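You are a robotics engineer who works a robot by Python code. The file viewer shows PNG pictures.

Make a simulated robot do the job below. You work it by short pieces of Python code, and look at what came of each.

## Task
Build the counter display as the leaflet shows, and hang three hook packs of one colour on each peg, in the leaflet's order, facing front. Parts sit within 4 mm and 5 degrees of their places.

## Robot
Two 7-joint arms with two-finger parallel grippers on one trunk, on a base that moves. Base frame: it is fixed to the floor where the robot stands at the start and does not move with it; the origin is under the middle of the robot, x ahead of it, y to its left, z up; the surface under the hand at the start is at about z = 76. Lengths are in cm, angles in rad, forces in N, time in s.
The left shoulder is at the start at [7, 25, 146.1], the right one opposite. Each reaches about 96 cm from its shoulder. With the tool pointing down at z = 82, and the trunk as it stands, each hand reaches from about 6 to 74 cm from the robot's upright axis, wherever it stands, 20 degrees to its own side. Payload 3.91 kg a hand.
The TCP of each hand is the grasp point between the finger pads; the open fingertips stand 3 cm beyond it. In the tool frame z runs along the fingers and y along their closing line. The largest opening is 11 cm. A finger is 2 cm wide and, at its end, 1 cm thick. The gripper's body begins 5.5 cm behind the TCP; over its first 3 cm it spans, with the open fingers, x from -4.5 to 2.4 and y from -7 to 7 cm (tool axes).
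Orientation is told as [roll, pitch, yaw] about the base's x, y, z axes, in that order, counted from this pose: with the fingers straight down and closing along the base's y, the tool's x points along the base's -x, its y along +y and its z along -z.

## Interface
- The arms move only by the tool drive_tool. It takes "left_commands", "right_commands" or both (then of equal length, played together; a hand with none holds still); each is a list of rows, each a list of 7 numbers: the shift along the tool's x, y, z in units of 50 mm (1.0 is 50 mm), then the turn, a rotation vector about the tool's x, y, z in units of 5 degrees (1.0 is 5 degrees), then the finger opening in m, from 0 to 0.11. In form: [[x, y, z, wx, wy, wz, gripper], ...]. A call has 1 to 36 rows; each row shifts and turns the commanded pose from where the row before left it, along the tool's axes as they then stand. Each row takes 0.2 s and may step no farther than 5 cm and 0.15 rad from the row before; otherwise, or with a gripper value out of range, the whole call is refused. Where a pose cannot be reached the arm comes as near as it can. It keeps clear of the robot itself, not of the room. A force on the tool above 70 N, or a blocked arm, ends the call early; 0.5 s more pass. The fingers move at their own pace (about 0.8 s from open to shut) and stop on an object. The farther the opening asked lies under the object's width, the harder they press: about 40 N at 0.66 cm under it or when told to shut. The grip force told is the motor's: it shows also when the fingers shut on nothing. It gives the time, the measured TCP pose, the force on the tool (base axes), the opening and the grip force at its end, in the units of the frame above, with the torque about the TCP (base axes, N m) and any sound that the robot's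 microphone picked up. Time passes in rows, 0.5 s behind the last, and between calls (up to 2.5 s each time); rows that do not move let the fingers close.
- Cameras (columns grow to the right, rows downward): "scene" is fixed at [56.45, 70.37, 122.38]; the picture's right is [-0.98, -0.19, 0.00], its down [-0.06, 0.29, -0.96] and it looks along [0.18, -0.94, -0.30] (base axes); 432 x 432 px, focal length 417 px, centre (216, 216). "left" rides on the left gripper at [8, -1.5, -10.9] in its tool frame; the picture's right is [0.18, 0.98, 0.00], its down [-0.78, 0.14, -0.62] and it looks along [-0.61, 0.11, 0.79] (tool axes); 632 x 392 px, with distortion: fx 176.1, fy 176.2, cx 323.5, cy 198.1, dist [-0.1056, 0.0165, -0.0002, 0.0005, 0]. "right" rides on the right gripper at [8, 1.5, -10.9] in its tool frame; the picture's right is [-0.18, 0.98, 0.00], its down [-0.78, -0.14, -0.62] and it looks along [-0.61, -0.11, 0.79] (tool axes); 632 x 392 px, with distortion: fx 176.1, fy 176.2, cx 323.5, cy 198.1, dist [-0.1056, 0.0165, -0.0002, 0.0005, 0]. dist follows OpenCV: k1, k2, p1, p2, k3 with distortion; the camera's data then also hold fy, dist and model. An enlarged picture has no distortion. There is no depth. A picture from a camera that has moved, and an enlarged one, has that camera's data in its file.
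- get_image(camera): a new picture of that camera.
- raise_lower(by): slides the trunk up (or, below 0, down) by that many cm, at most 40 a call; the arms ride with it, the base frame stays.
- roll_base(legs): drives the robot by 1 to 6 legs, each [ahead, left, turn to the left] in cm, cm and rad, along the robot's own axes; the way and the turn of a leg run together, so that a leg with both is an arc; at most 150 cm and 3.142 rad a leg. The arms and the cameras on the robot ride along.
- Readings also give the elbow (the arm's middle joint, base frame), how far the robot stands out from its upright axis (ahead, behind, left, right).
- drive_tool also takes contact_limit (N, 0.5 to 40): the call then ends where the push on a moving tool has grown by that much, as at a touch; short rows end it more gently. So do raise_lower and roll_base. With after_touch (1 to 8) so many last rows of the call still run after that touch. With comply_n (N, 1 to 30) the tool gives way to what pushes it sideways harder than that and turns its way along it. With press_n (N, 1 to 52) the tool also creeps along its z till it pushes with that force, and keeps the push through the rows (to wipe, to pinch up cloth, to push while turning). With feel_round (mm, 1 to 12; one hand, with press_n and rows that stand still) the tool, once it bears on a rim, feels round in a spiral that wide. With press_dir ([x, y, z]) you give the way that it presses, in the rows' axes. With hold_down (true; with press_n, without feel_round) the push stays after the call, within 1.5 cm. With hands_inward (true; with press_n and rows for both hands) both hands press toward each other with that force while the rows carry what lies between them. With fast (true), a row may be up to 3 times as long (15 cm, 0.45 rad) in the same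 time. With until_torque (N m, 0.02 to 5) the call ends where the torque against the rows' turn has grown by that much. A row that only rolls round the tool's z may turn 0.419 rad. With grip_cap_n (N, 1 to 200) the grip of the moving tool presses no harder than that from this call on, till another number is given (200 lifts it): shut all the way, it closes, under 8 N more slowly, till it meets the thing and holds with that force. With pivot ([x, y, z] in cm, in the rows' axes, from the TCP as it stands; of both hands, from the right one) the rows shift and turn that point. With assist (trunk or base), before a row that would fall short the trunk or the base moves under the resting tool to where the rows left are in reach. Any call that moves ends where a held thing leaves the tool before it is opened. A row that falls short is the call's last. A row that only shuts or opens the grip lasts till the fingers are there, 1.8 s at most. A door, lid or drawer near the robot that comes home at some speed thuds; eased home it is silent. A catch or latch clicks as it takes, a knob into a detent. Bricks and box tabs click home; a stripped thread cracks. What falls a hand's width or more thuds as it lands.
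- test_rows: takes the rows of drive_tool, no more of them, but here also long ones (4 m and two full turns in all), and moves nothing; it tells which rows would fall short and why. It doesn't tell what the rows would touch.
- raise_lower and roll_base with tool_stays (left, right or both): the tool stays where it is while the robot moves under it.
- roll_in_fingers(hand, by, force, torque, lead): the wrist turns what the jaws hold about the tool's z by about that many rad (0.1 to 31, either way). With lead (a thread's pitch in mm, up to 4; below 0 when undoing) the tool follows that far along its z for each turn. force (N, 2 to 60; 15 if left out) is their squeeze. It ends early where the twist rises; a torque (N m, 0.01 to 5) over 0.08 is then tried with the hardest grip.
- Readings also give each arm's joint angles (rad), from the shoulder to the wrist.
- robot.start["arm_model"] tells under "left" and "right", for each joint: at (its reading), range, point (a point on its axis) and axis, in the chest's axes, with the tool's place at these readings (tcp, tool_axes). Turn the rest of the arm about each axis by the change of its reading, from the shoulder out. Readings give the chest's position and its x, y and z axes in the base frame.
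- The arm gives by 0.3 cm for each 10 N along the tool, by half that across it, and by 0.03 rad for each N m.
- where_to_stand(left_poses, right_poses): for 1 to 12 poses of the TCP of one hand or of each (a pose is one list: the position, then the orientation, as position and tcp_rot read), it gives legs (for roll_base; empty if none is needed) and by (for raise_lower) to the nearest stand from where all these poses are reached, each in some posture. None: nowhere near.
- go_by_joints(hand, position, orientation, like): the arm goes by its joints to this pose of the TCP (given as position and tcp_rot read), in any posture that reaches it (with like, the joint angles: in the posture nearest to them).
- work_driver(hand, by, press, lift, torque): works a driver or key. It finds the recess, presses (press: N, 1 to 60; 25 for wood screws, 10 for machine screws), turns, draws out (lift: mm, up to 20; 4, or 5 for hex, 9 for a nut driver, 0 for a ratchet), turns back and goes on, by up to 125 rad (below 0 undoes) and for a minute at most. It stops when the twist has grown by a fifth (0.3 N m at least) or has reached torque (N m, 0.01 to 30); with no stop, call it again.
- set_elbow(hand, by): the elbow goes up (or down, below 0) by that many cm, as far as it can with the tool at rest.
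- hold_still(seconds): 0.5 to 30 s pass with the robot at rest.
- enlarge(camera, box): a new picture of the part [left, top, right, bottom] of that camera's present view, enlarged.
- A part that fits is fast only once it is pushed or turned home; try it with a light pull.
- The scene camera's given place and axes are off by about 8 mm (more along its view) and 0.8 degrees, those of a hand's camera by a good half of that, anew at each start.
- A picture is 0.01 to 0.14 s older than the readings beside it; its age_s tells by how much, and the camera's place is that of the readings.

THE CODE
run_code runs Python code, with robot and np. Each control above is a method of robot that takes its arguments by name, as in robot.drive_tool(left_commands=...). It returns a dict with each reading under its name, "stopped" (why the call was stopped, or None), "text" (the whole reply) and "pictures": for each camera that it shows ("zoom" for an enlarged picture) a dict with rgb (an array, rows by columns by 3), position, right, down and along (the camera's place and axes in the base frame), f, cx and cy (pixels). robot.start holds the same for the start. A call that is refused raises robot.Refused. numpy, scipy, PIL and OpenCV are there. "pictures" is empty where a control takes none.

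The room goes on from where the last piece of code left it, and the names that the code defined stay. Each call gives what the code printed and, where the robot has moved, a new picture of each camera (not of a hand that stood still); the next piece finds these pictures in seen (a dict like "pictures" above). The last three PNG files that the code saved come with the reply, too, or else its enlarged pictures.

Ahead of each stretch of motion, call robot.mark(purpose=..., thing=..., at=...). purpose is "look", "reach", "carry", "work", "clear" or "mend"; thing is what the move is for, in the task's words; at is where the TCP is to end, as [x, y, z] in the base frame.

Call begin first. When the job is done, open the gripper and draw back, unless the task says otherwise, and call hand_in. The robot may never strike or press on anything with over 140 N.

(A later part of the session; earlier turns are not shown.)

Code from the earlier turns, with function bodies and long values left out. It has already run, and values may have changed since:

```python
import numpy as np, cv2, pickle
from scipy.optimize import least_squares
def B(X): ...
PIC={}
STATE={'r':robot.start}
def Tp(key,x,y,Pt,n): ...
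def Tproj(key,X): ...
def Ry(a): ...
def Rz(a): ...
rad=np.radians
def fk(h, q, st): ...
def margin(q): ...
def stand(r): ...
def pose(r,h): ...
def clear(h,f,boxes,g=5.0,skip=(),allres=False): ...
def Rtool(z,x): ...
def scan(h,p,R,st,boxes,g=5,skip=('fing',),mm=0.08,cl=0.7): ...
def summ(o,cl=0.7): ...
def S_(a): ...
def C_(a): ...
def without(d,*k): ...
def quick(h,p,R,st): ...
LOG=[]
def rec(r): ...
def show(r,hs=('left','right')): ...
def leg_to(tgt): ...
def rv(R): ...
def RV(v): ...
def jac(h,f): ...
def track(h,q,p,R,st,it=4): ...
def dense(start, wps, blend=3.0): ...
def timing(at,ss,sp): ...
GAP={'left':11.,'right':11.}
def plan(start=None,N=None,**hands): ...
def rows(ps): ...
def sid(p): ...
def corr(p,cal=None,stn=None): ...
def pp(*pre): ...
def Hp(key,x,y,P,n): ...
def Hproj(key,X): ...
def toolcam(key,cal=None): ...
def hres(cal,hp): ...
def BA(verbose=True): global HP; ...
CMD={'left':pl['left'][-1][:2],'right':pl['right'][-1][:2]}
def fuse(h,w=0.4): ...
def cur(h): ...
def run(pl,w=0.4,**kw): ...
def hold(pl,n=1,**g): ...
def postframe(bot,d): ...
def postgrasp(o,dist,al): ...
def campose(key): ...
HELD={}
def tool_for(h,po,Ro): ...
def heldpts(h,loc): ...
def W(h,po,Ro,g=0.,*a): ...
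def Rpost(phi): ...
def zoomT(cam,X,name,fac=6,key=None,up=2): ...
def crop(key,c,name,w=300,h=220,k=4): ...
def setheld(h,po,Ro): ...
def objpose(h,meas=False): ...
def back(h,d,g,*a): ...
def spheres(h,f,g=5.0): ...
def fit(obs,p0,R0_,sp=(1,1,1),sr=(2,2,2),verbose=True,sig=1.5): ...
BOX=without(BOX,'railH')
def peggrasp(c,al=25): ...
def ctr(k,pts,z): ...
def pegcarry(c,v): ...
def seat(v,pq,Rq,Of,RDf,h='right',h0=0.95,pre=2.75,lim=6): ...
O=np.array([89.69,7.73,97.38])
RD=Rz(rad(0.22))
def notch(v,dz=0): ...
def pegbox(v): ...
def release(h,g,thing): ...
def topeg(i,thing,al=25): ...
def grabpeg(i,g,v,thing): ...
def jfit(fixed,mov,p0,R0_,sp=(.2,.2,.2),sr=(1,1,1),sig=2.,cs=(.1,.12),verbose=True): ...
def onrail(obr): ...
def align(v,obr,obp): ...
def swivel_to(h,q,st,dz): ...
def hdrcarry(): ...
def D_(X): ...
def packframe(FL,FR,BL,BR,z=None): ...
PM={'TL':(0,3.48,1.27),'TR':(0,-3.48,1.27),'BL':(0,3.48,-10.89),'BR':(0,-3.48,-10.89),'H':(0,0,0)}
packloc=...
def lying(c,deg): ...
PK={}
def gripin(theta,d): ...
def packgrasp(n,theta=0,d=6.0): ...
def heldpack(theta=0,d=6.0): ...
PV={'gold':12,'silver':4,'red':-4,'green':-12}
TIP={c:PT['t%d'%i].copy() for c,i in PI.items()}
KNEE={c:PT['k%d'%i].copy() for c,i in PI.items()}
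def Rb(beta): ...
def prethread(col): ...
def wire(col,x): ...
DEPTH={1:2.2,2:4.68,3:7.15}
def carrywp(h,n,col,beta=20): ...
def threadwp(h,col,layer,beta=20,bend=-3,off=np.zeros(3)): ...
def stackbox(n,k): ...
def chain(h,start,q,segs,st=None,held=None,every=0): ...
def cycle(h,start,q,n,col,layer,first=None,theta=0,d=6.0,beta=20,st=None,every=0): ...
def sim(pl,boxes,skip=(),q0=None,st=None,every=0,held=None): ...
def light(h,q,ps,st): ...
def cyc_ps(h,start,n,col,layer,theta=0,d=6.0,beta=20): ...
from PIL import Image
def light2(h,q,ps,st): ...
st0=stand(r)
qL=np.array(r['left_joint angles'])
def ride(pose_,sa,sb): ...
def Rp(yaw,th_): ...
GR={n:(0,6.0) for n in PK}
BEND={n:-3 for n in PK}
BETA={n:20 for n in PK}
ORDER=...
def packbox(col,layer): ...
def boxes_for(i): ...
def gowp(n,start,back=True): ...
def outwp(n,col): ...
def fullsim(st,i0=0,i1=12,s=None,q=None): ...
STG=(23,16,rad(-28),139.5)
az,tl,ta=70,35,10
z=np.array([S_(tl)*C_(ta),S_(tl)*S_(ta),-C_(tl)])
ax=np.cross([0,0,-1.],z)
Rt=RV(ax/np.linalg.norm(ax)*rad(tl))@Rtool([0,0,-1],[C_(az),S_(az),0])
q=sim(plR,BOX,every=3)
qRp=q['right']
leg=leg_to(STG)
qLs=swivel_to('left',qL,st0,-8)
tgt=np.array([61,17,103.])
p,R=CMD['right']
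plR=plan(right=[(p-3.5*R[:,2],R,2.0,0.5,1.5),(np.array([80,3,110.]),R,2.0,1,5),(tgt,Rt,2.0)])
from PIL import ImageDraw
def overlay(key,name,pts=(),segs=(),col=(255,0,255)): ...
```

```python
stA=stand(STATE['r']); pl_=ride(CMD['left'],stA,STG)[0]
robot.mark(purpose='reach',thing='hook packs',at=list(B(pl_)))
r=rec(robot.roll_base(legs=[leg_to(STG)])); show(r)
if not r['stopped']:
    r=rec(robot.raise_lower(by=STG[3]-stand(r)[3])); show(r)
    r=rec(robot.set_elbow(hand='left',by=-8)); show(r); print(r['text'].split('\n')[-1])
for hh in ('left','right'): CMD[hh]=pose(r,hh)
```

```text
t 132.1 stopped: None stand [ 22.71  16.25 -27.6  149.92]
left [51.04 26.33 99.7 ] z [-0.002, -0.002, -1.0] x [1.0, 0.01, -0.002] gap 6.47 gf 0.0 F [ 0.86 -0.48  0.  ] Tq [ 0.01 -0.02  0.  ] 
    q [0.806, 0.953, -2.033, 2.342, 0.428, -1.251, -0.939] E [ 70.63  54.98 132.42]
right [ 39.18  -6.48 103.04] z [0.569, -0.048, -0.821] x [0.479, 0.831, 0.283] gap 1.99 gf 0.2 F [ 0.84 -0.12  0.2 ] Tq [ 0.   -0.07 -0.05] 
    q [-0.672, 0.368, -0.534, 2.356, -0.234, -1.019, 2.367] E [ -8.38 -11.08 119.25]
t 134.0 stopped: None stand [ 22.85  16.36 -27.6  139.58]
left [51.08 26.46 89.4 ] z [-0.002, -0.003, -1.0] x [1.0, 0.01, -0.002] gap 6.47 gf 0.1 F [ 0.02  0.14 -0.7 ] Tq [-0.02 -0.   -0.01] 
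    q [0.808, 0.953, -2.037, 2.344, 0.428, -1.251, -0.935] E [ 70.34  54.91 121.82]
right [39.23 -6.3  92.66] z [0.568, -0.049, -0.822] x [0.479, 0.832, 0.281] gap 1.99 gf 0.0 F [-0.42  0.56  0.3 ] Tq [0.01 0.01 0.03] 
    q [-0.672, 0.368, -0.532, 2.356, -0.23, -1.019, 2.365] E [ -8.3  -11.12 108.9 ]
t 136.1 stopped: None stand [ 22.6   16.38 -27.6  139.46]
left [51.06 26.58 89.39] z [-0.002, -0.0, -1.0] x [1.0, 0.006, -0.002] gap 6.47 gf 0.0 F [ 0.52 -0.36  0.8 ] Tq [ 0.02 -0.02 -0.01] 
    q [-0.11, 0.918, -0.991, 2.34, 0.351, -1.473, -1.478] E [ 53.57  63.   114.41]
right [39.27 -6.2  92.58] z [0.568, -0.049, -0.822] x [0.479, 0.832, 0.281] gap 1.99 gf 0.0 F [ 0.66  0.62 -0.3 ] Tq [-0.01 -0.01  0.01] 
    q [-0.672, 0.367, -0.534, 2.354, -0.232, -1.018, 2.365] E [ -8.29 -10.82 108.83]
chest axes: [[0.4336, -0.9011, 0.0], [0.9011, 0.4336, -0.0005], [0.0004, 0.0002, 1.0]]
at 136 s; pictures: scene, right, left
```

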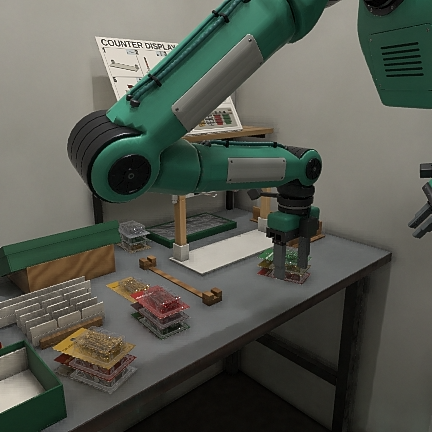

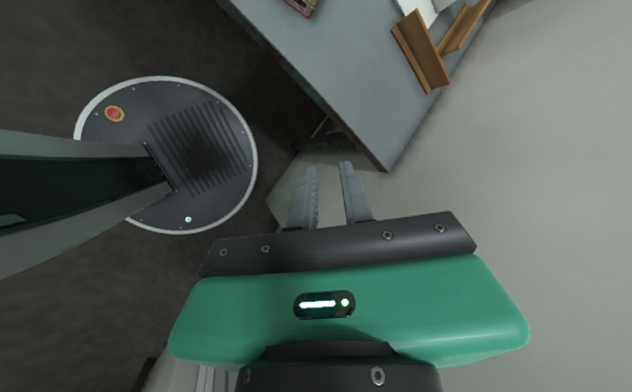

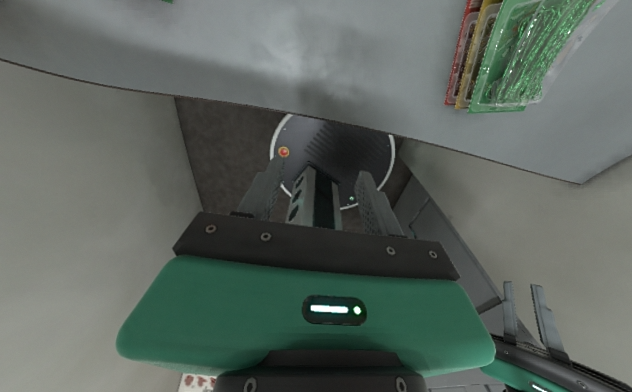

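```python
h='left'
CMD[h]=tuple(np.mean([pose(l,h)[0] for l in LOG[-2:]],0) if i==0 else CMD[h][1] for i in range(2))
g=packgrasp('A1'); robot.mark(purpose='reach',thing='green hook pack',at=list(B(g[0])))
pl=plan(left=[(g[0]+[0,0,5],g[1],6.4)]); sim(pl,boxes_for(0))
r=run(pl,w=0.3)
def lookpack(n,key,name='h1.png',fac=3.2):
    c,Rk=PK[n]; zoomT('left',c+Rk@[0,0,-4.2],name,fac,key)
    overlay(key,name,[c+Rk@np.array(PM[a]) for a in PM])
lookpack('A1','hA1')
```

```text
left n=9 (0.18, 'J4', 0) dq=0.07 err=0.00 q=[ 0.25  0.5  -0.87  1.94  0.52 -1.7  -1.42] E=[ 58.  46. 105.] {} arms 19.2
left off [ 0.11 -0.06 -0.08] [-0.09 -0.09  0.09]
t 138.3 stopped: None stand [ 22.88  16.31 -27.6  139.32]
left [64.44  9.86 89.01] z [0.002, -0.002, -1.0] x [0.953, 0.302, 0.001] gap 6.47 gf 0.0 F [ 0.06 -1.08  0.  ] Tq [-0.    0.02  0.  ] 
    q [0.243, 0.506, -0.869, 1.953, 0.513, -1.698, -1.412] E [ 57.76  46.5  104.84]
at 138 s; pictures: scene, left, h1.png
```

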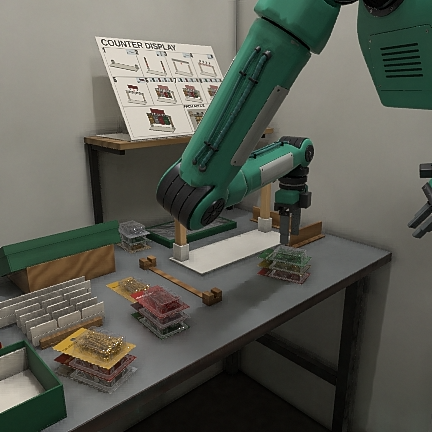

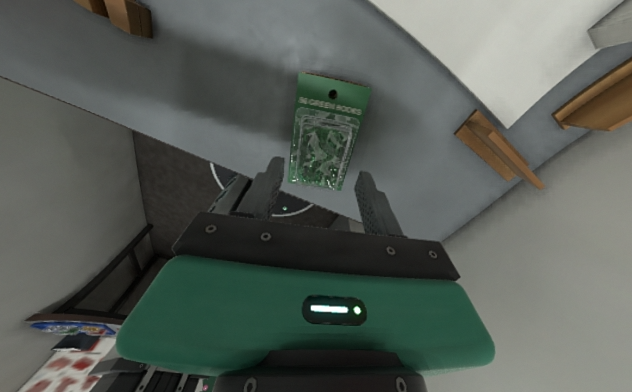

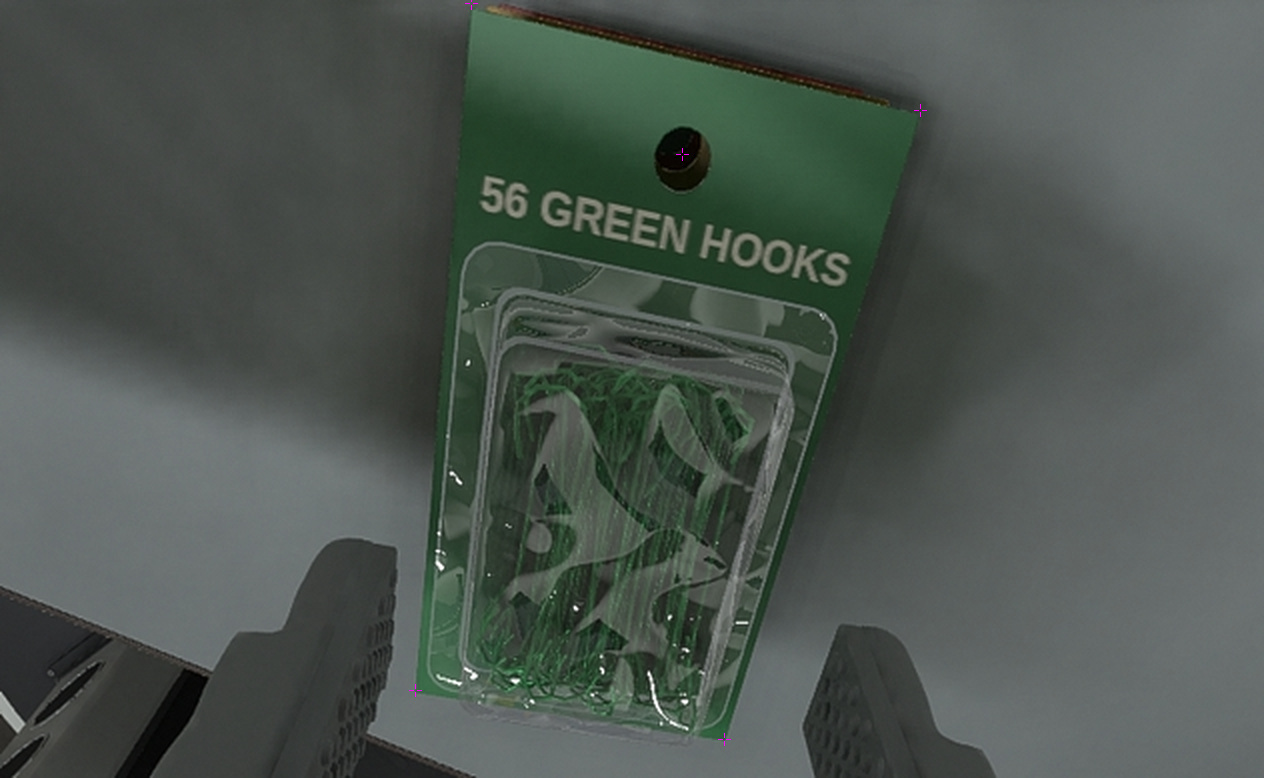

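```python
def fitpack(n,key,**pk):
    c,Rk=PK[n]; PK[n]=fit([(key,PM[a],xy) for a,xy in pk.items()],c,Rk,sp=(.5,.5,.08),sr=(.5,.5,4))
    c,Rk=PK[n]; yaw=np.degrees(np.arctan2(Rk[1,2],Rk[0,2])); PK[n]=lying(c,yaw); print(n,c,yaw)
fitpack('A1','hA1',TL=(472,9),TR=(918,113),BL=(416,694),BR=(725,740),H=(682,159))
def grasp(n,thing,via=[]):
    g=packgrasp(n,*GR[n]); robot.mark(purpose='reach',thing=thing,at=list(B(g[0])))
    r=run(plan(left=via+[g+(GAP[h],0.4)]),w=0.2,contact_limit=6)
    if r['stopped']: return r
    r=run({h:[cur(h),cur(h)[:2]+(0.,)]},w=0,grip_cap_n=12)
    HELD[h]=heldpack(*GR[n]); return r
r=grasp('A1','green hook pack')
def lookheld(key,name='h1.png',fac=2.6):
    po,Ro=objpose(h,True); zoomT('left',po+Ro@[0,0,-2.5],name,fac,key)
    overlay(key,name,[po+Ro@np.array(PM[a]) for a in PM])
lookheld('gA1')
```

```text
fit [70.   11.71 80.73] d [-0.05 -0.02 -0.03] [0.17 0.16 0.14] sd [0.01 0.01 0.05] [0.41 0.3  0.12] res [-1, 0, 0, 1, 1, 0, 0, 0, 0, 0]
A1 [70.   11.71 80.73] 17.641849091413725
left off [0.01 0.09 0.03] [-0.09 -0.09 -0.06]
t 140.7 stopped: None stand [ 22.87  16.32 -27.6  139.32]
left [64.29  9.98 84.09] z [0.002, -0.002, -1.0] x [0.953, 0.302, 0.001] gap 6.47 gf 0.0 F [-0.14 -0.48 -0.2 ] Tq [-0.02  0.02 -0.01] 
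    q [0.218, 0.494, -0.902, 1.841, 0.473, -1.578, -1.438] E [ 57.06  46.19 104.53]
left off [-0.02  0.04  0.05] [ 0.02  0.2  -0.04]
t 142.0 stopped: None stand [ 22.88  16.31 -27.6  139.32]
left [64.26  9.95 84.11] z [-0.003, 0.0, -1.0] x [0.953, 0.302, -0.003] gap 4.91 gf 9.6 F [-0.46 -0.72  0.2 ] Tq [ 0.    0.   -0.04] 
    q [0.22, 0.492, -0.902, 1.84, 0.478, -1.581, -1.438] E [ 56.97  46.18 104.79]
at 142 s; pictures: scene, left, h1.png
```

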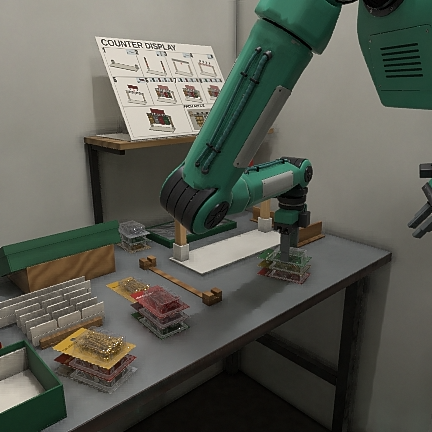

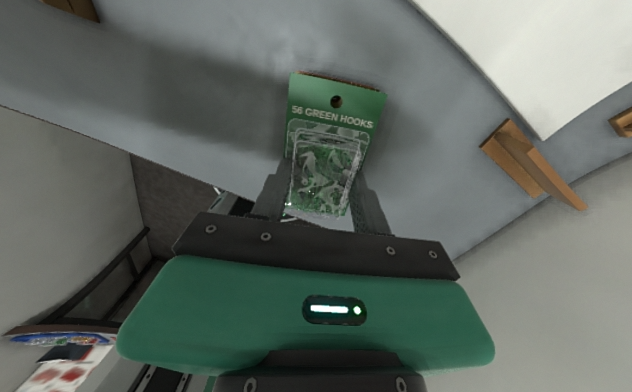

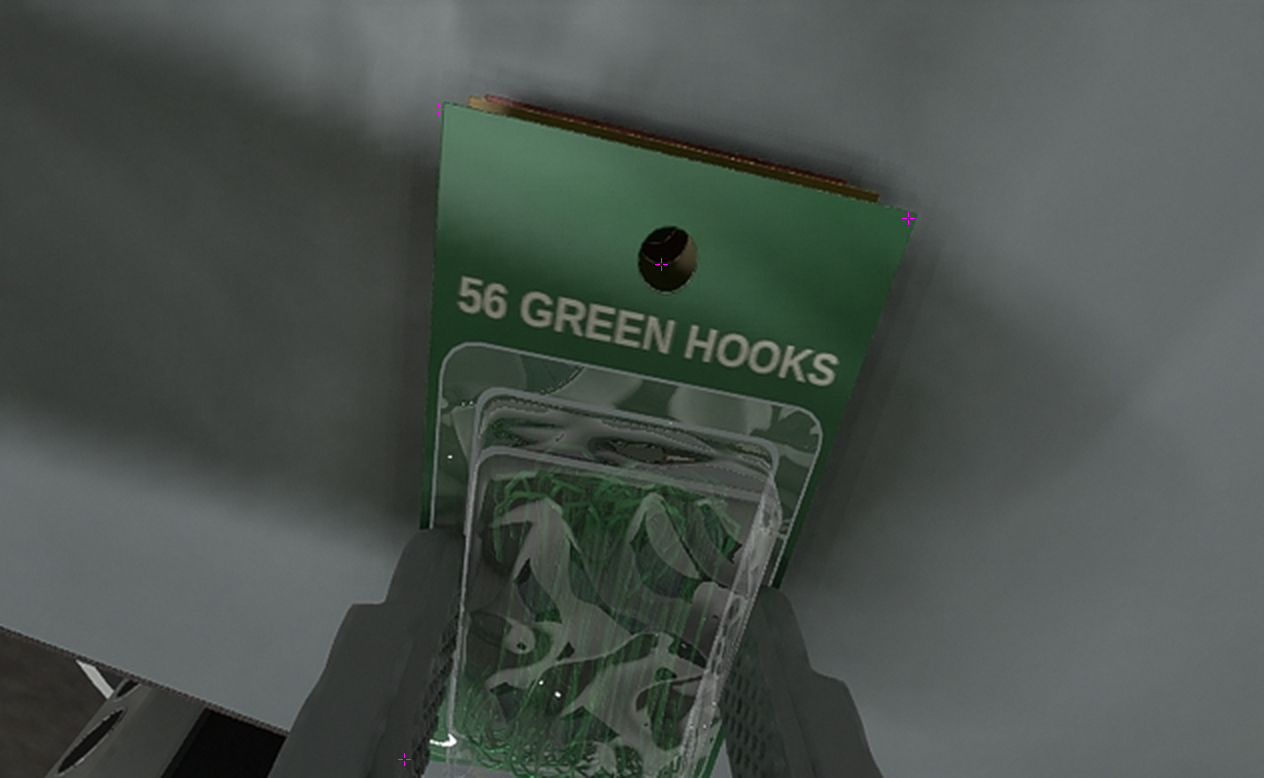

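```python
def fitheld(key,sp=(.3,.15,.1),sr=(1.0,3,1.0),**pk):
    t,Rr=HELD[h]
    def res(x):
        R=RV(x[3:])@Rr; return np.concatenate([(Hproj(key,t+x[:3]+R@np.array(PM[a]))[0]-xy)/1.5 for a,xy in pk.items()]+[x[:3]/np.array(sp),x[3:]/rad(np.array(sr))])
    s=least_squares(res,np.zeros(6)); HELD[h]=(t+s.x[:3],RV(s.x[3:])@Rr); print('held',HELD[h][0],'d',s.x[:3],np.degrees(s.x[3:]),'res',np.round(s.fun[:-6]*1.5).tolist())
fitheld('gA1',TL=(442,102),TR=(917,213),H=(668,259))
def idx(n): return [a[0] for a in ORDER].index(n)
def carry(n,go=True,w=None):
    i=idx(n); _,col,l=ORDER[i]; pl=plan(left=w or outwp(n,col))
    sim(pl,without(boxes_for(i),'w1','w2','w3','w4'),held={h:heldpts(h,packloc)})
    if not go: return
    robot.mark(purpose='carry',thing=col+' hook pack',at=list(B(W(h,wire(col,DEPTH[l]),Rb(BEND[n]))[0])))
    r=run(pl,w=0.3); looktip(col,'t'+n); return r
def looktip(col,key,name='h1.png',fac=6):
    po,Ro=objpose(h,True); zoomT('left',po+Ro@[0,0,0.6],name,fac,key)
    overlay(key,name,[TIP[col],KNEE[col]])
    print('hole px',Hproj(key,HELD[h][0])[0],'tip px',Tproj(key,TIP[col])[0],'hole',po)
r=carry('A1')
zoomT('scene',TIP['green'],'s1.png',6,key='stA1'); overlay('stA1','s1.png',[TIP['green'],objpose(h)[0]])
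```

```text
held [ 5.87 -0.02  3.27] d [-0.13 -0.02 -0.06] [ 0.1   0.78 -0.06] res [1.0, 0.0, -0.0, -0.0, -1.0, -0.0]
left n=16 (0.24, 'J6', 11) dq=0.11 err=0.00 q=[ 0.6   0.24 -1.45  1.51 -0.54 -1.7  -1.33] E=[ 64.  31. 107.] {'held-A': (-0.1, 0), 'A': (0.3, 'fing', 0)} arms 10.2
left off [-0.11 -0.    0.11] [-0.08  0.17  0.07]
t 146.3 stopped: None stand [ 22.93  16.16 -27.6  139.46]
left [75.3  -4.17 92.45] z [0.934, 0.003, -0.358] x [0.358, 0.002, 0.934] gap 4.91 gf 10.0 F [ 0.82  0.24 -0.1 ] Tq [-0.03  0.02 -0.02] 
    q [0.59, 0.243, -1.438, 1.522, -0.546, -1.703, -1.339] E [ 63.78  31.49 107.04]
hole px [636.38 508.87] tip px [591.24 526.59] hole [80.45 -4.12 96.77]
at 146 s; pictures: scene, left, h1.png, s1.png
```

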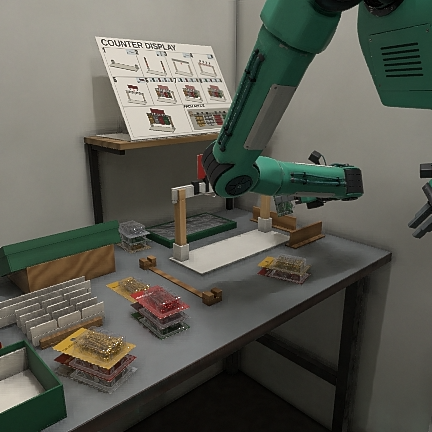

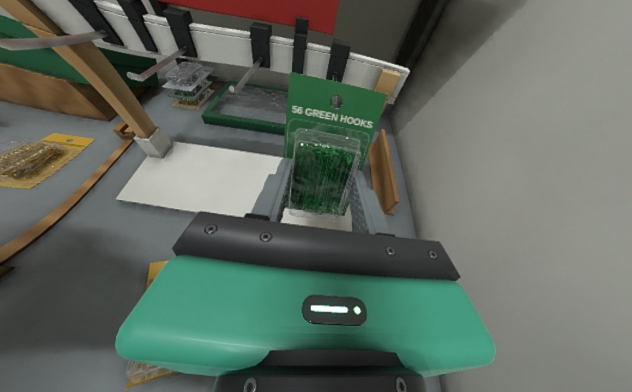

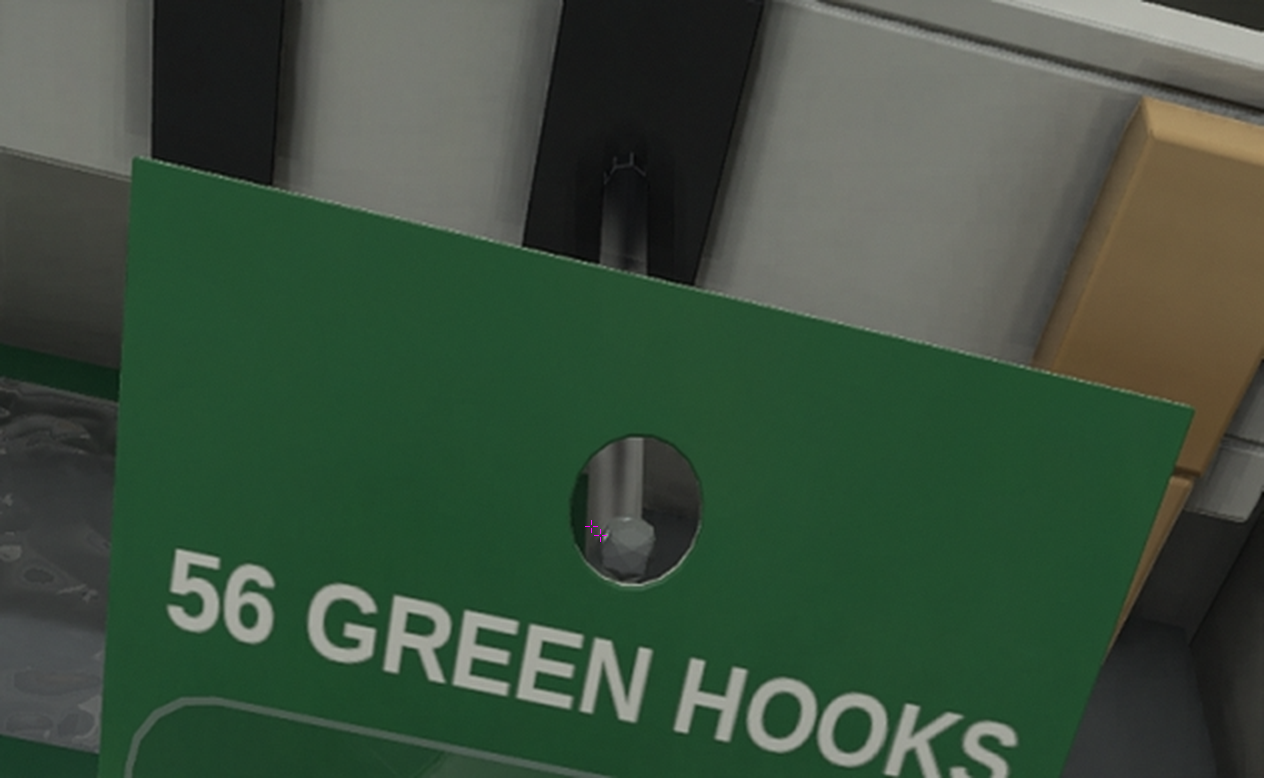

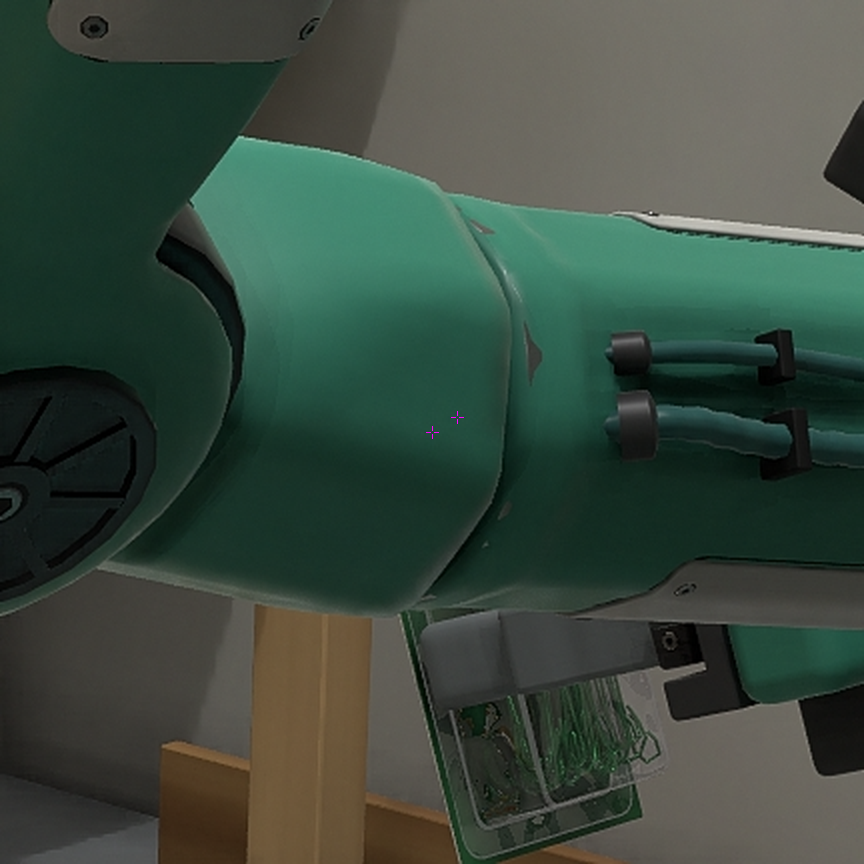

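```python
def seepeg(key,col,tip,root=None,hole=None):
    pm,Rm=campose(key); pc,Rc=CMD[h]; cv=lambda X: pc+Rc@(Rm.T@(X-pm))
    if hole is not None:
        t,Rr=HELD[h]; t2=Hp(key,hole[0],hole[1],t,Rr[:,0]); print('hole d',t2-t); HELD[h]=(t2,Rr)
    tm=Tp(key,tip[0],tip[1],TIP[col],[1,0,0]); r0=O+RD@[-0.86,PV[col],-1.88]
    rm=Tp(key,root[0],root[1],r0,[1,0,0]) if root else r0+(tm-TIP[col])
    print('meas tip',tm,tm-TIP[col],'root',rm,rm-r0,'cmd-meas',cv(tm)-tm)
    t=cv(tm); ro=cv(rm); d=ro-t; k=t+np.array([0.72,0.72*d[1]/d[0],-0.52]); print('tip',t,'knee',k,'root',ro,'hole now',objpose(h)[0])
    return t,k,ro
def thread(n,peg,go=True,lim=3.0):
    i=idx(n); _,col,l=ORDER[i]; t,k,ro=peg; b=BETA[n]; dz=np.array([0,0,-0.07])
    e=ro+(k-ro)*(DEPTH[l]-0.86)/np.linalg.norm(k-ro)+[0,0,-0.17]
    td=(t-k)/np.linalg.norm(t-k)
    w=[W(h,t+0.35*td+dz,Rb(b),0,0.12,0.2),W(h,k+dz+[0,0,0.04],Rb(b),0,0.12,0.25),W(h,e,Rb(BEND[n]),0,0.4)]
    pl=plan(left=w); sim(pl,without(boxes_for(i),'w1','w2','w3','w4',col+'1',col+'2'),held={h:heldpts(h,packloc)})
    t_,Rr=HELD[h]; print(np.array([p+R@t_ for p,R,_ in pl[h]]).round(2).T)
    if not go: return
    robot.mark(purpose='carry',thing=col+' hook pack',at=list(B(w[-1][0])))
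    r=run(pl,w=0,contact_limit=lim); return r
peg=seepeg('tA1','green',(628,543),(624,168),(637,510))
thread('A1',peg,go=False)
```

```text
hole d [-0.01  0.01  0.  ]
meas tip [81.29 -4.42 96.15] [ 0.   -0.29 -0.06] root [88.88 -4.32 95.47] [ 0.   -0.05 -0.03] cmd-meas [-0.04  0.21 -0.09]
tip [81.24 -4.21 96.06] knee [81.96 -4.2  95.54] root [88.84 -4.12 95.41] hole now [80.52 -4.14 96.7 ]
left n=14 (0.31, 'J6', 0) dq=0.06 err=0.00 q=[ 0.65  0.15 -1.55  1.03 -0.83 -1.59 -1.06] E=[ 64.  27. 108.] {'held-postR': (1.3, 14), 'held-k4': (1.5, 14), 'held-hdr': (1.6, 14), 'held-rail': (1.7, 14)} arms 12.1
[[80.52 80.76 81.06 81.41 81.75 82.1  82.73 83.4  84.06 84.71 85.34 85.98 86.6  87.21 87.5 ]
 [-4.14 -4.18 -4.21 -4.21 -4.2  -4.2  -4.19 -4.18 -4.18 -4.17 -4.16 -4.15 -4.15 -4.14 -4.13]
 [96.7  96.41 96.12 95.89 95.65 95.51 95.52 95.52 95.51 95.49 95.46 95.42 95.36 95.3  95.26]]
at 146 s; pictures: none, as the robot has not moved
```

```python
r=thread('A1',peg)
looktip('green','eA1',fac=3)
zoomT('scene',objpose(h)[0]+[0,0,-3],'s1.png',5,key='seA1')
```

```text
left n=14 (0.31, 'J6', 0) dq=0.06 err=0.00 q=[ 0.65  0.15 -1.55  1.03 -0.83 -1.59 -1.06] E=[ 64.  27. 108.] {'held-postR': (1.3, 14), 'held-k4': (1.5, 14), 'held-hdr': (1.6, 14), 'held-rail': (1.7, 14)} arms 12.1
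[[80.52 80.76 81.06 81.41 81.75 82.1  82.73 83.4  84.06 84.71 85.34 85.98 86.6  87.21 87.5 ]
 [-4.14 -4.18 -4.21 -4.21 -4.2  -4.2  -4.19 -4.18 -4.18 -4.17 -4.16 -4.15 -4.15 -4.14 -4.13]
 [96.7  96.41 96.12 95.89 95.65 95.51 95.52 95.52 95.51 95.49 95.46 95.42 95.36 95.3  95.26]]
left off [ 0.3   0.   -0.17] [-0.02 -0.18  0.27]
t 150.8 stopped: None stand [ 22.95  16.14 -27.6  139.46]
left [84.76 -4.15 89.1 ] z [0.999, 0.007, 0.042] x [-0.042, -0.001, 0.999] gap 4.91 gf 9.7 F [0.36 0.52 0.5 ] Tq [ 0.01 -0.07 -0.03] 
    q [0.646, 0.155, -1.534, 1.04, -0.84, -1.593, -1.063] E [ 63.92  27.56 107.55]
hole px [618.05 483.57] tip px [702.79 427.69] hole [87.78 -4.11 95.1 ]
at 151 s; pictures: scene, left, h1.png, s1.png
```

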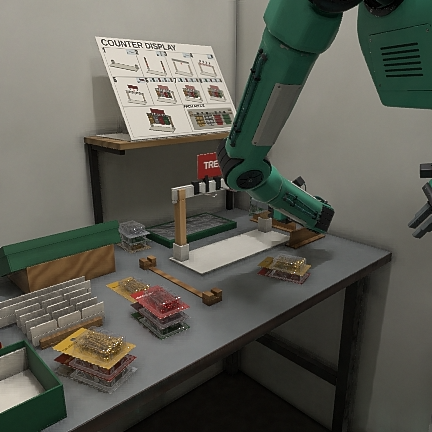

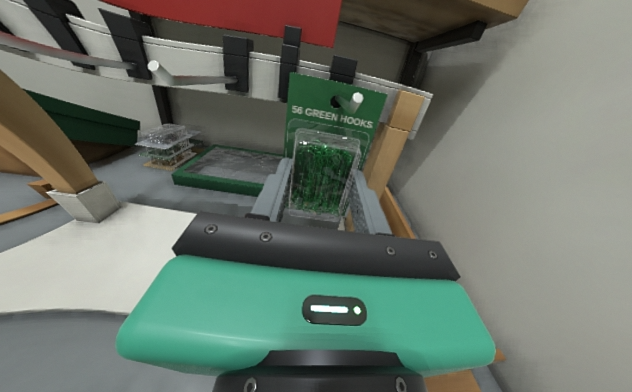

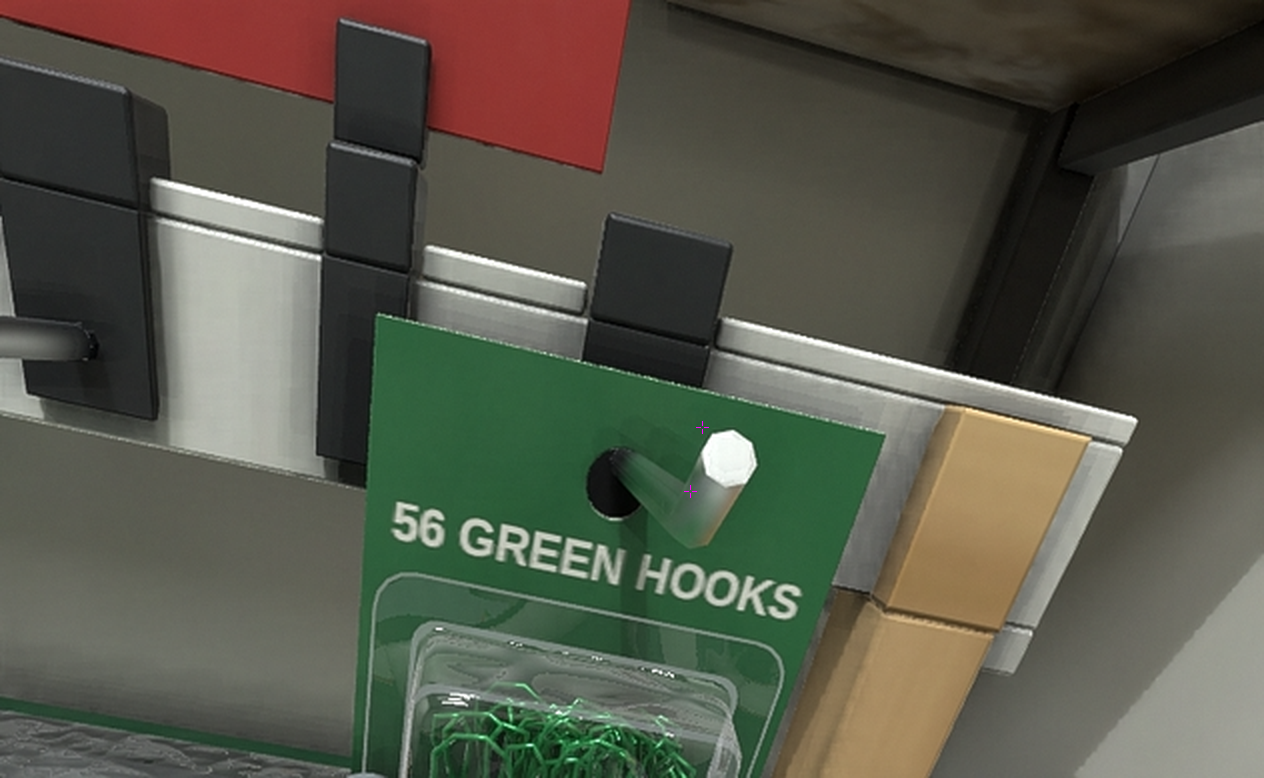

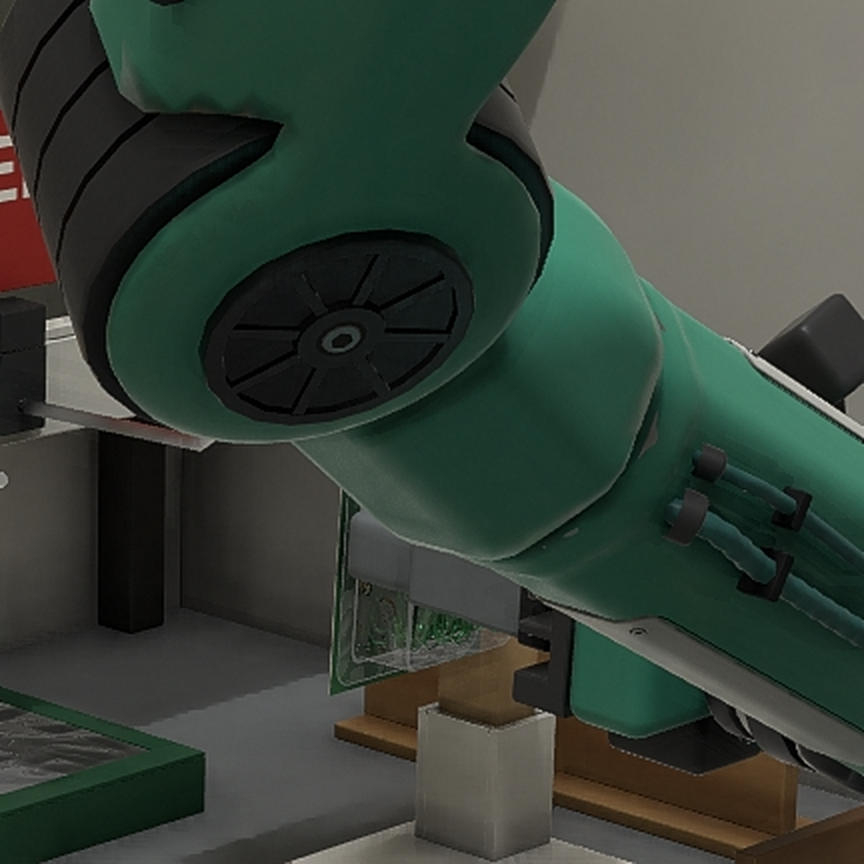

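```python
COL={a[0]:a[1] for a in ORDER}
def hover(n,gap=6.4,dz=5): g=packgrasp(n,*GR[n]); return (g[0]+[0,0,dz],g[1],gap)
def nextpack(prev,n,go=True,w=None,open_=5.8):
    p,R=CMD[h]; i=idx(n)
    w=w or [(p-4*R[:,2]+[0,0,0.1],R,open_,0.5,2),(np.array([min(p[0]-6,76.),p[1],p[2]+0.5]),R,open_,1,4),hover(n)]
    pl=plan(start={h:(p,R,open_)},left=w); sim(pl,without(boxes_for(i),COL[prev]+str(ORDER[idx(prev)][2])))
    if not go: return
    release(h,open_,COL[prev]+' hook pack')
    robot.mark(purpose='reach',thing=COL[n]+' hook pack',at=list(B(packgrasp(n,*GR[n])[0])))
    r=run(pl,w=0.3); return r
r=nextpack('A1','A2')
lookpack('A2','hA2')
zoomT('scene',wire('green',2.2)+[0,0,-4],'s1.png',4,key='s1')
```

```text
left n=20 (0.26, 'J6', 5) dq=0.12 err=0.00 q=[ 0.25  0.51 -0.9   1.9   0.51 -1.64 -1.41] E=[ 58.  46. 105.] {'postR': (1.4, 'fing', 0)} arms 9.7
left off [ 0.28 -0.03 -0.16] [ 0.03 -0.18  0.05]
t 151.4 stopped: None stand [ 22.95  16.15 -27.6  139.46]
left [84.73 -4.18 89.11] z [0.999, 0.003, 0.042] x [-0.042, -0.002, 0.999] gap 5.84 gf 0.0 F [ 0.24 -0.32  0.  ] Tq [ 0.    0.03 -0.01] 
    q [0.646, 0.155, -1.534, 1.042, -0.84, -1.593, -1.065] E [ 63.92  27.56 107.55]
left off [0.24 0.02 0.07] [-0.11 -0.22  0.2 ]
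t 156.3 stopped: None stand [ 22.81  16.17 -27.6  139.39]
left [64.56  9.95 86.86] z [0.004, -0.002, -1.0] x [0.953, 0.304, 0.003] gap 6.34 gf 0.1 F [ 0.68  0.76 -0.4 ] Tq [-0.02  0.02 -0.03] 
    q [0.255, 0.52, -0.916, 1.906, 0.513, -1.627, -1.398] E [ 58.45  46.7  105.29]
at 156 s; pictures: scene, left, h1.png, s1.png
```

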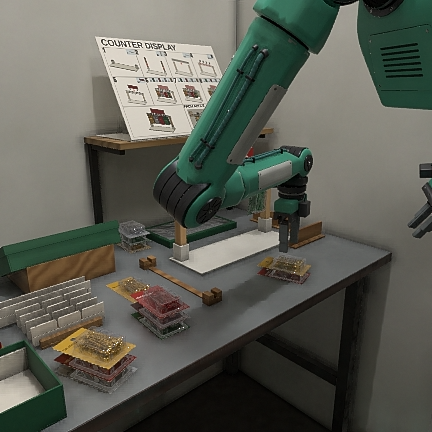

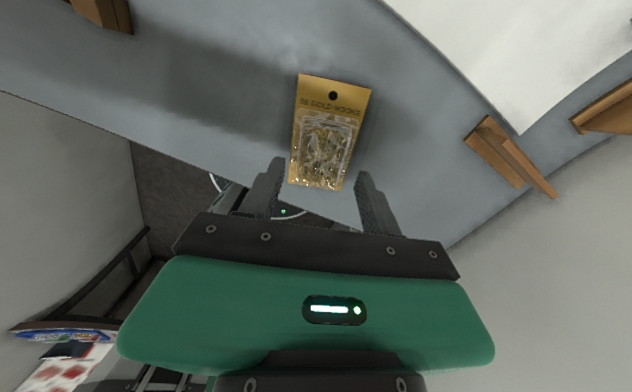

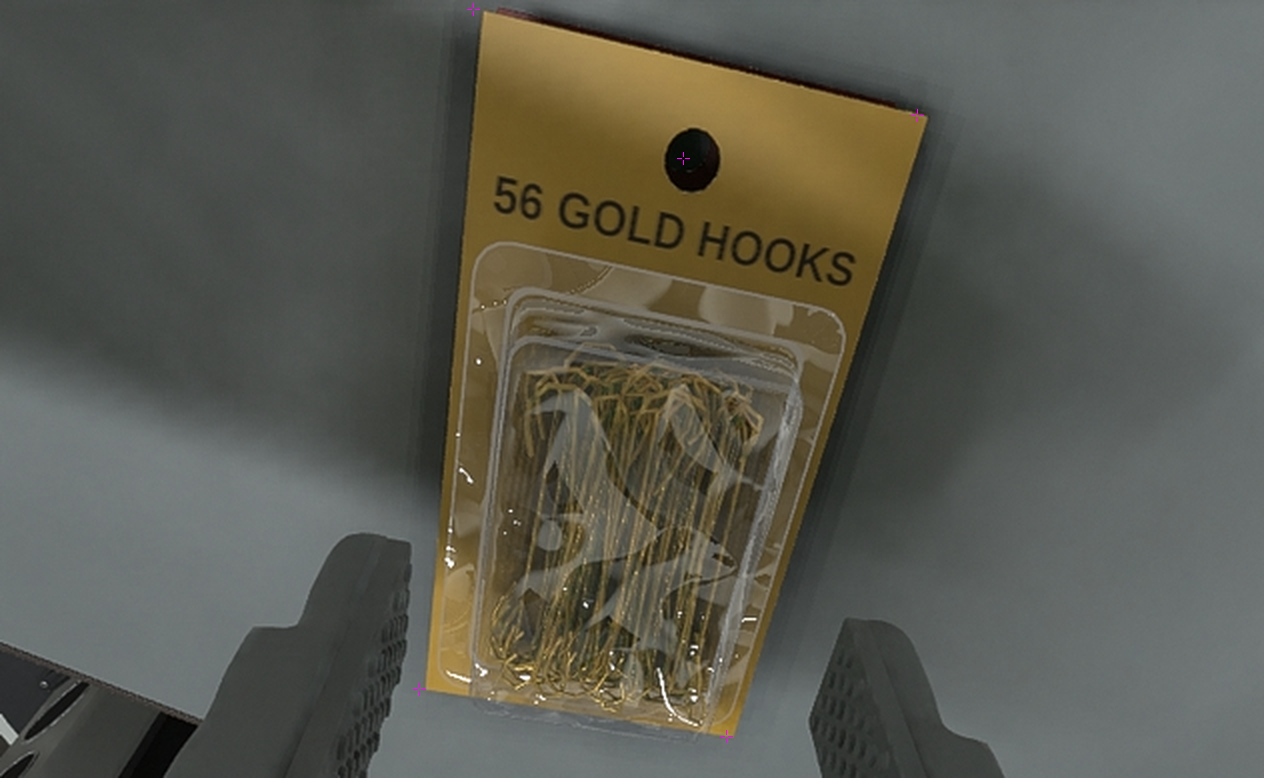

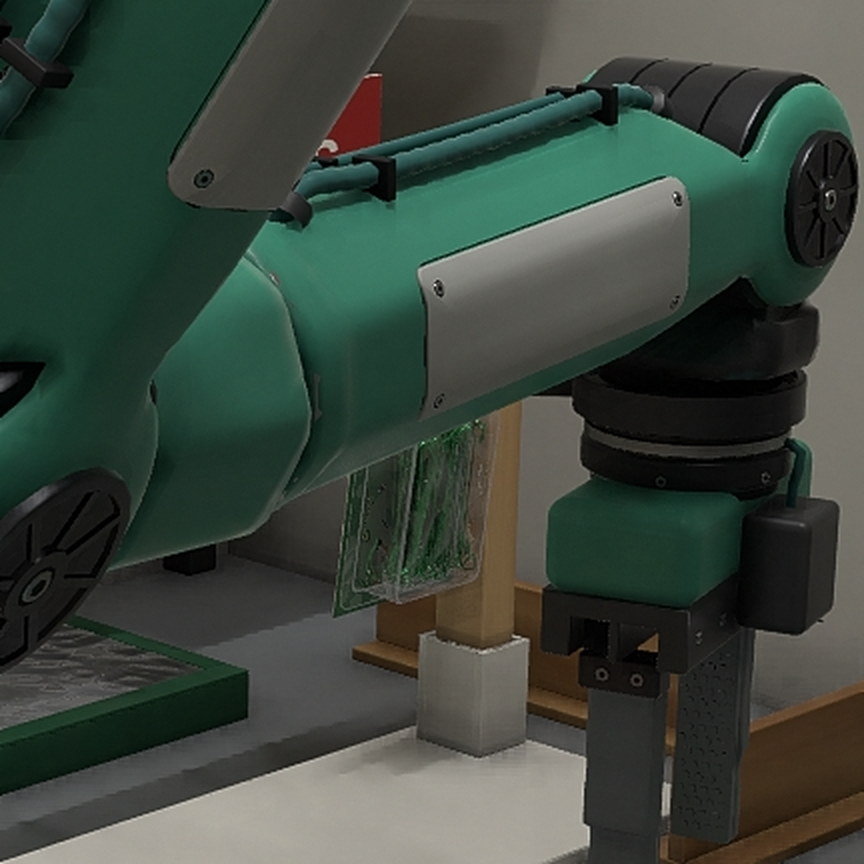

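```python
def fitpack(n,key,**pk):
    c,Rk=PK[n]; c,Rk=fit([(key,PM[a],xy) for a,xy in pk.items()],c,Rk,sp=(.5,.5,.1),sr=(.5,.5,4))
    pm,Rm=campose(key); pc,Rc=CMD[h]; c=pc+Rc@(Rm.T@(c-pm)); Rk=Rc@Rm.T@Rk
    yaw=np.degrees(np.arctan2(Rk[1,2],Rk[0,2])); PK[n]=lying(c,yaw); print(n,c,yaw)
def take(n,w=None):
    r=grasp(n,COL[n]+' hook pack')
    if r['stopped'] or not 4.6<r['left_finger_gap']<5.2: print('CHECK'); return r
    return carry(n,w=w)
fitpack('A2','hA2',TL=(484,12),TR=(928,116),BL=(427,688),BR=(737,734),H=(692,160))
r=take('A2')
```

```text
fit [70.11 11.58 78.44] d [ 0.06 -0.15 -0.02] [ 0.1  -0.32  0.2 ] sd [0.01 0.01 0.06] [0.41 0.32 0.13] res [0, 0, -1, 0, 2, 0, -2, 1, 1, 0]
A2 [69.86 11.6  78.48] 17.575318114971797
left off [ 0.2  -0.    0.02] [-0.11 -0.22  0.13]
t 158.7 stopped: None stand [ 22.8   16.16 -27.6  139.39]
left [64.33  9.79 81.83] z [0.004, -0.002, -1.0] x [0.953, 0.304, 0.003] gap 6.34 gf 0.1 F [ 0.06 -0.08 -0.2 ] Tq [ 0.02  0.   -0.02] 
    q [0.236, 0.494, -0.951, 1.782, 0.473, -1.511, -1.421] E [ 57.55  46.01 105.01]
left off [-0.03  0.01 -0.01] [0.06 0.12 0.04]
t 160.1 stopped: None stand [ 22.8   16.16 -27.6  139.39]
left [64.15  9.8  81.81] z [-0.001, 0.001, -1.0] x [0.953, 0.303, -0.001] gap 4.95 gf 10.9 F [-0.18  0.24 -0.3 ] Tq [-0.01 -0.02 -0.01] 
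    q [0.236, 0.494, -0.951, 1.782, 0.478, -1.515, -1.422] E [ 57.55  46.01 105.01]
left n=16 (0.37, 'J6', 9) dq=0.12 err=0.00 q=[ 0.29  0.77 -1.31  1.94 -0.72 -1.59 -1.25] E=[ 61.  54. 111.] {'held-A': (0.1, 0), 'A': (0.4, 'fing', 0)} arms 16.8
left off [ 0.    0.1  -0.13] [-0.22  0.27 -0.18]
t 163.8 stopped: None stand [ 22.8   16.23 -27.6  139.41]
left [75.24 19.81 91.89] z [0.938, -0.001, -0.346] x [0.346, 0.004, 0.938] gap 4.92 gf 10.8 F [ 0.18 -0.24 -0.1 ] Tq [ 0.    0.03 -0.01] 
    q [0.267, 0.775, -1.293, 1.946, -0.726, -1.58, -1.257] E [ 60.41  54.49 110.77]
hole px [619.99 518.2 ] tip px [607.18 510.06] hole [80.44 19.83 96.36]
at 164 s; pictures: scene, left, h1.png
```

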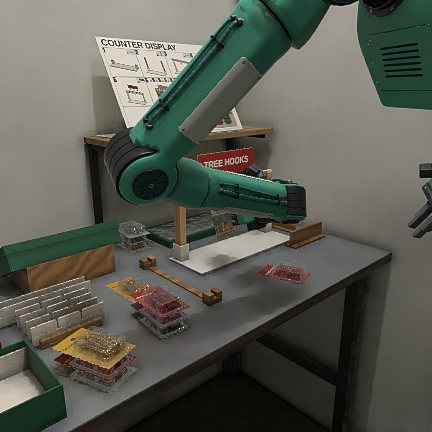

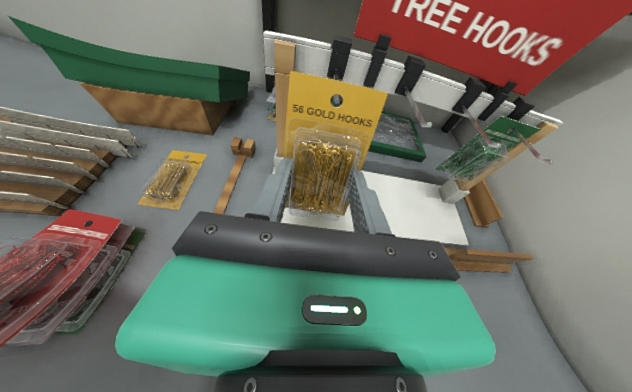

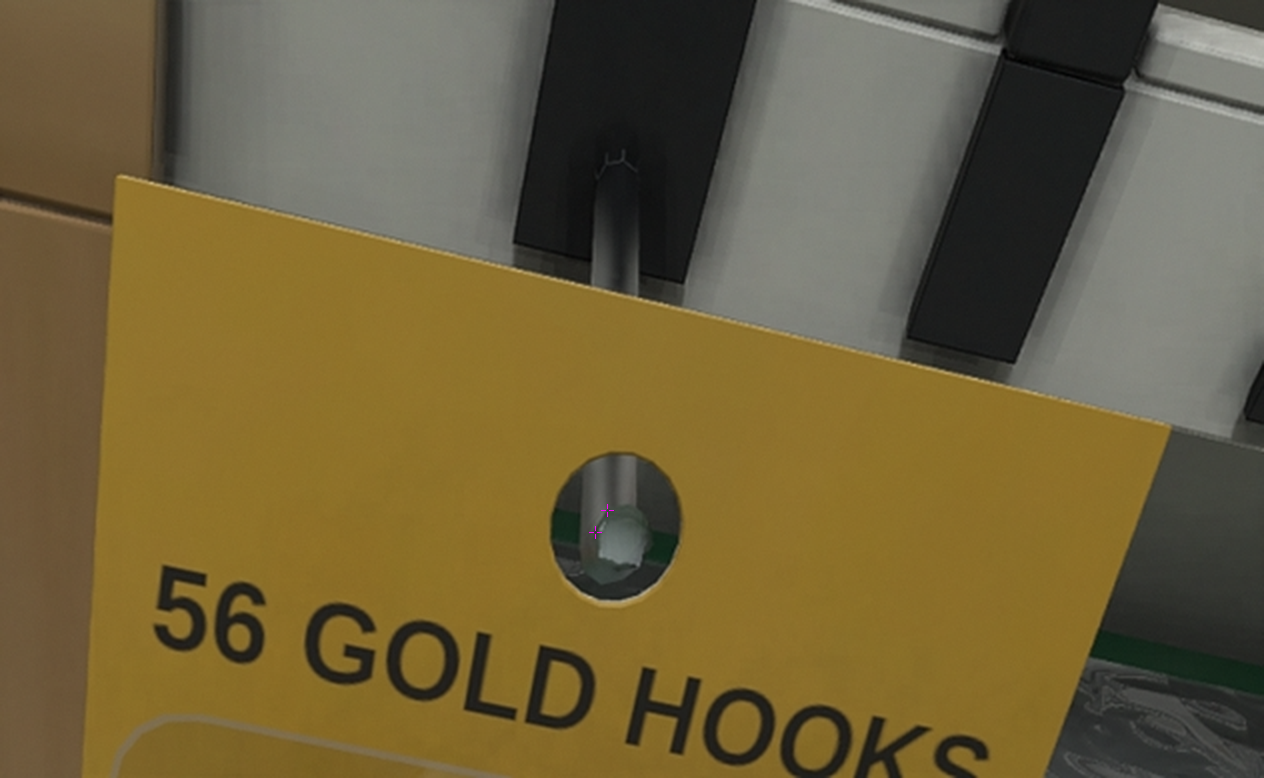

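```python
peg=seepeg('tA2','gold',(622,535),(616,166),(616,528))
r=thread('A2',peg); looktip('gold','eA2',fac=3)
```

```text
hole d [-0.06 -0.01  0.  ]
meas tip [81.15 19.59 95.91] [ 0.   -0.15 -0.15] root [88.78 19.65 95.33] [ 0.   -0.08 -0.17] cmd-meas [-0.14  0.06  0.15]
tip [81.01 19.65 96.06] knee [81.73 19.66 95.54] root [88.65 19.73 95.51] hole now [80.4  19.77 96.41]
left n=14 (0.43, 'J6', 0) dq=0.05 err=0.00 q=[ 0.36  0.66 -1.33  1.51 -1.06 -1.53 -1.02] E=[ 62.  50. 109.] {'held-postL': (1.2, 14), 'held-k1': (1.7, 14), 'held-hdr': (1.8, 14), 'held-rail': (1.9, 14)} arms 21.8
[[80.4  80.68 81.01 81.34 81.66 82.09 82.74 83.38 84.02 84.64 85.25 85.86 86.46 87.04 87.31]
 [19.77 19.68 19.65 19.66 19.66 19.66 19.67 19.68 19.68 19.69 19.69 19.7  19.71 19.71 19.71]
 [96.41 96.22 96.   95.77 95.56 95.52 95.54 95.55 95.54 95.53 95.51 95.48 95.43 95.37 95.34]]
left off [ 0.13 -0.07 -0.07] [0.07 0.26 0.06]
t 168.4 stopped: None stand [ 22.83  16.21 -27.6  139.41]
left [84.42 19.62 89.17] z [0.999, 0.005, 0.048] x [-0.048, -0.001, 0.999] gap 4.92 gf 10.9 F [ 0.38  0.16 -0.6 ] Tq [-0.03  0.01  0.  ] 
    q [0.344, 0.667, -1.312, 1.517, -1.065, -1.531, -1.025] E [ 62.18  50.06 108.77]
hole px [614.9  480.54] tip px [678.12 460.36] hole [87.46 19.64 95.26]
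at 168 s; pictures: scene, left, h1.png
```

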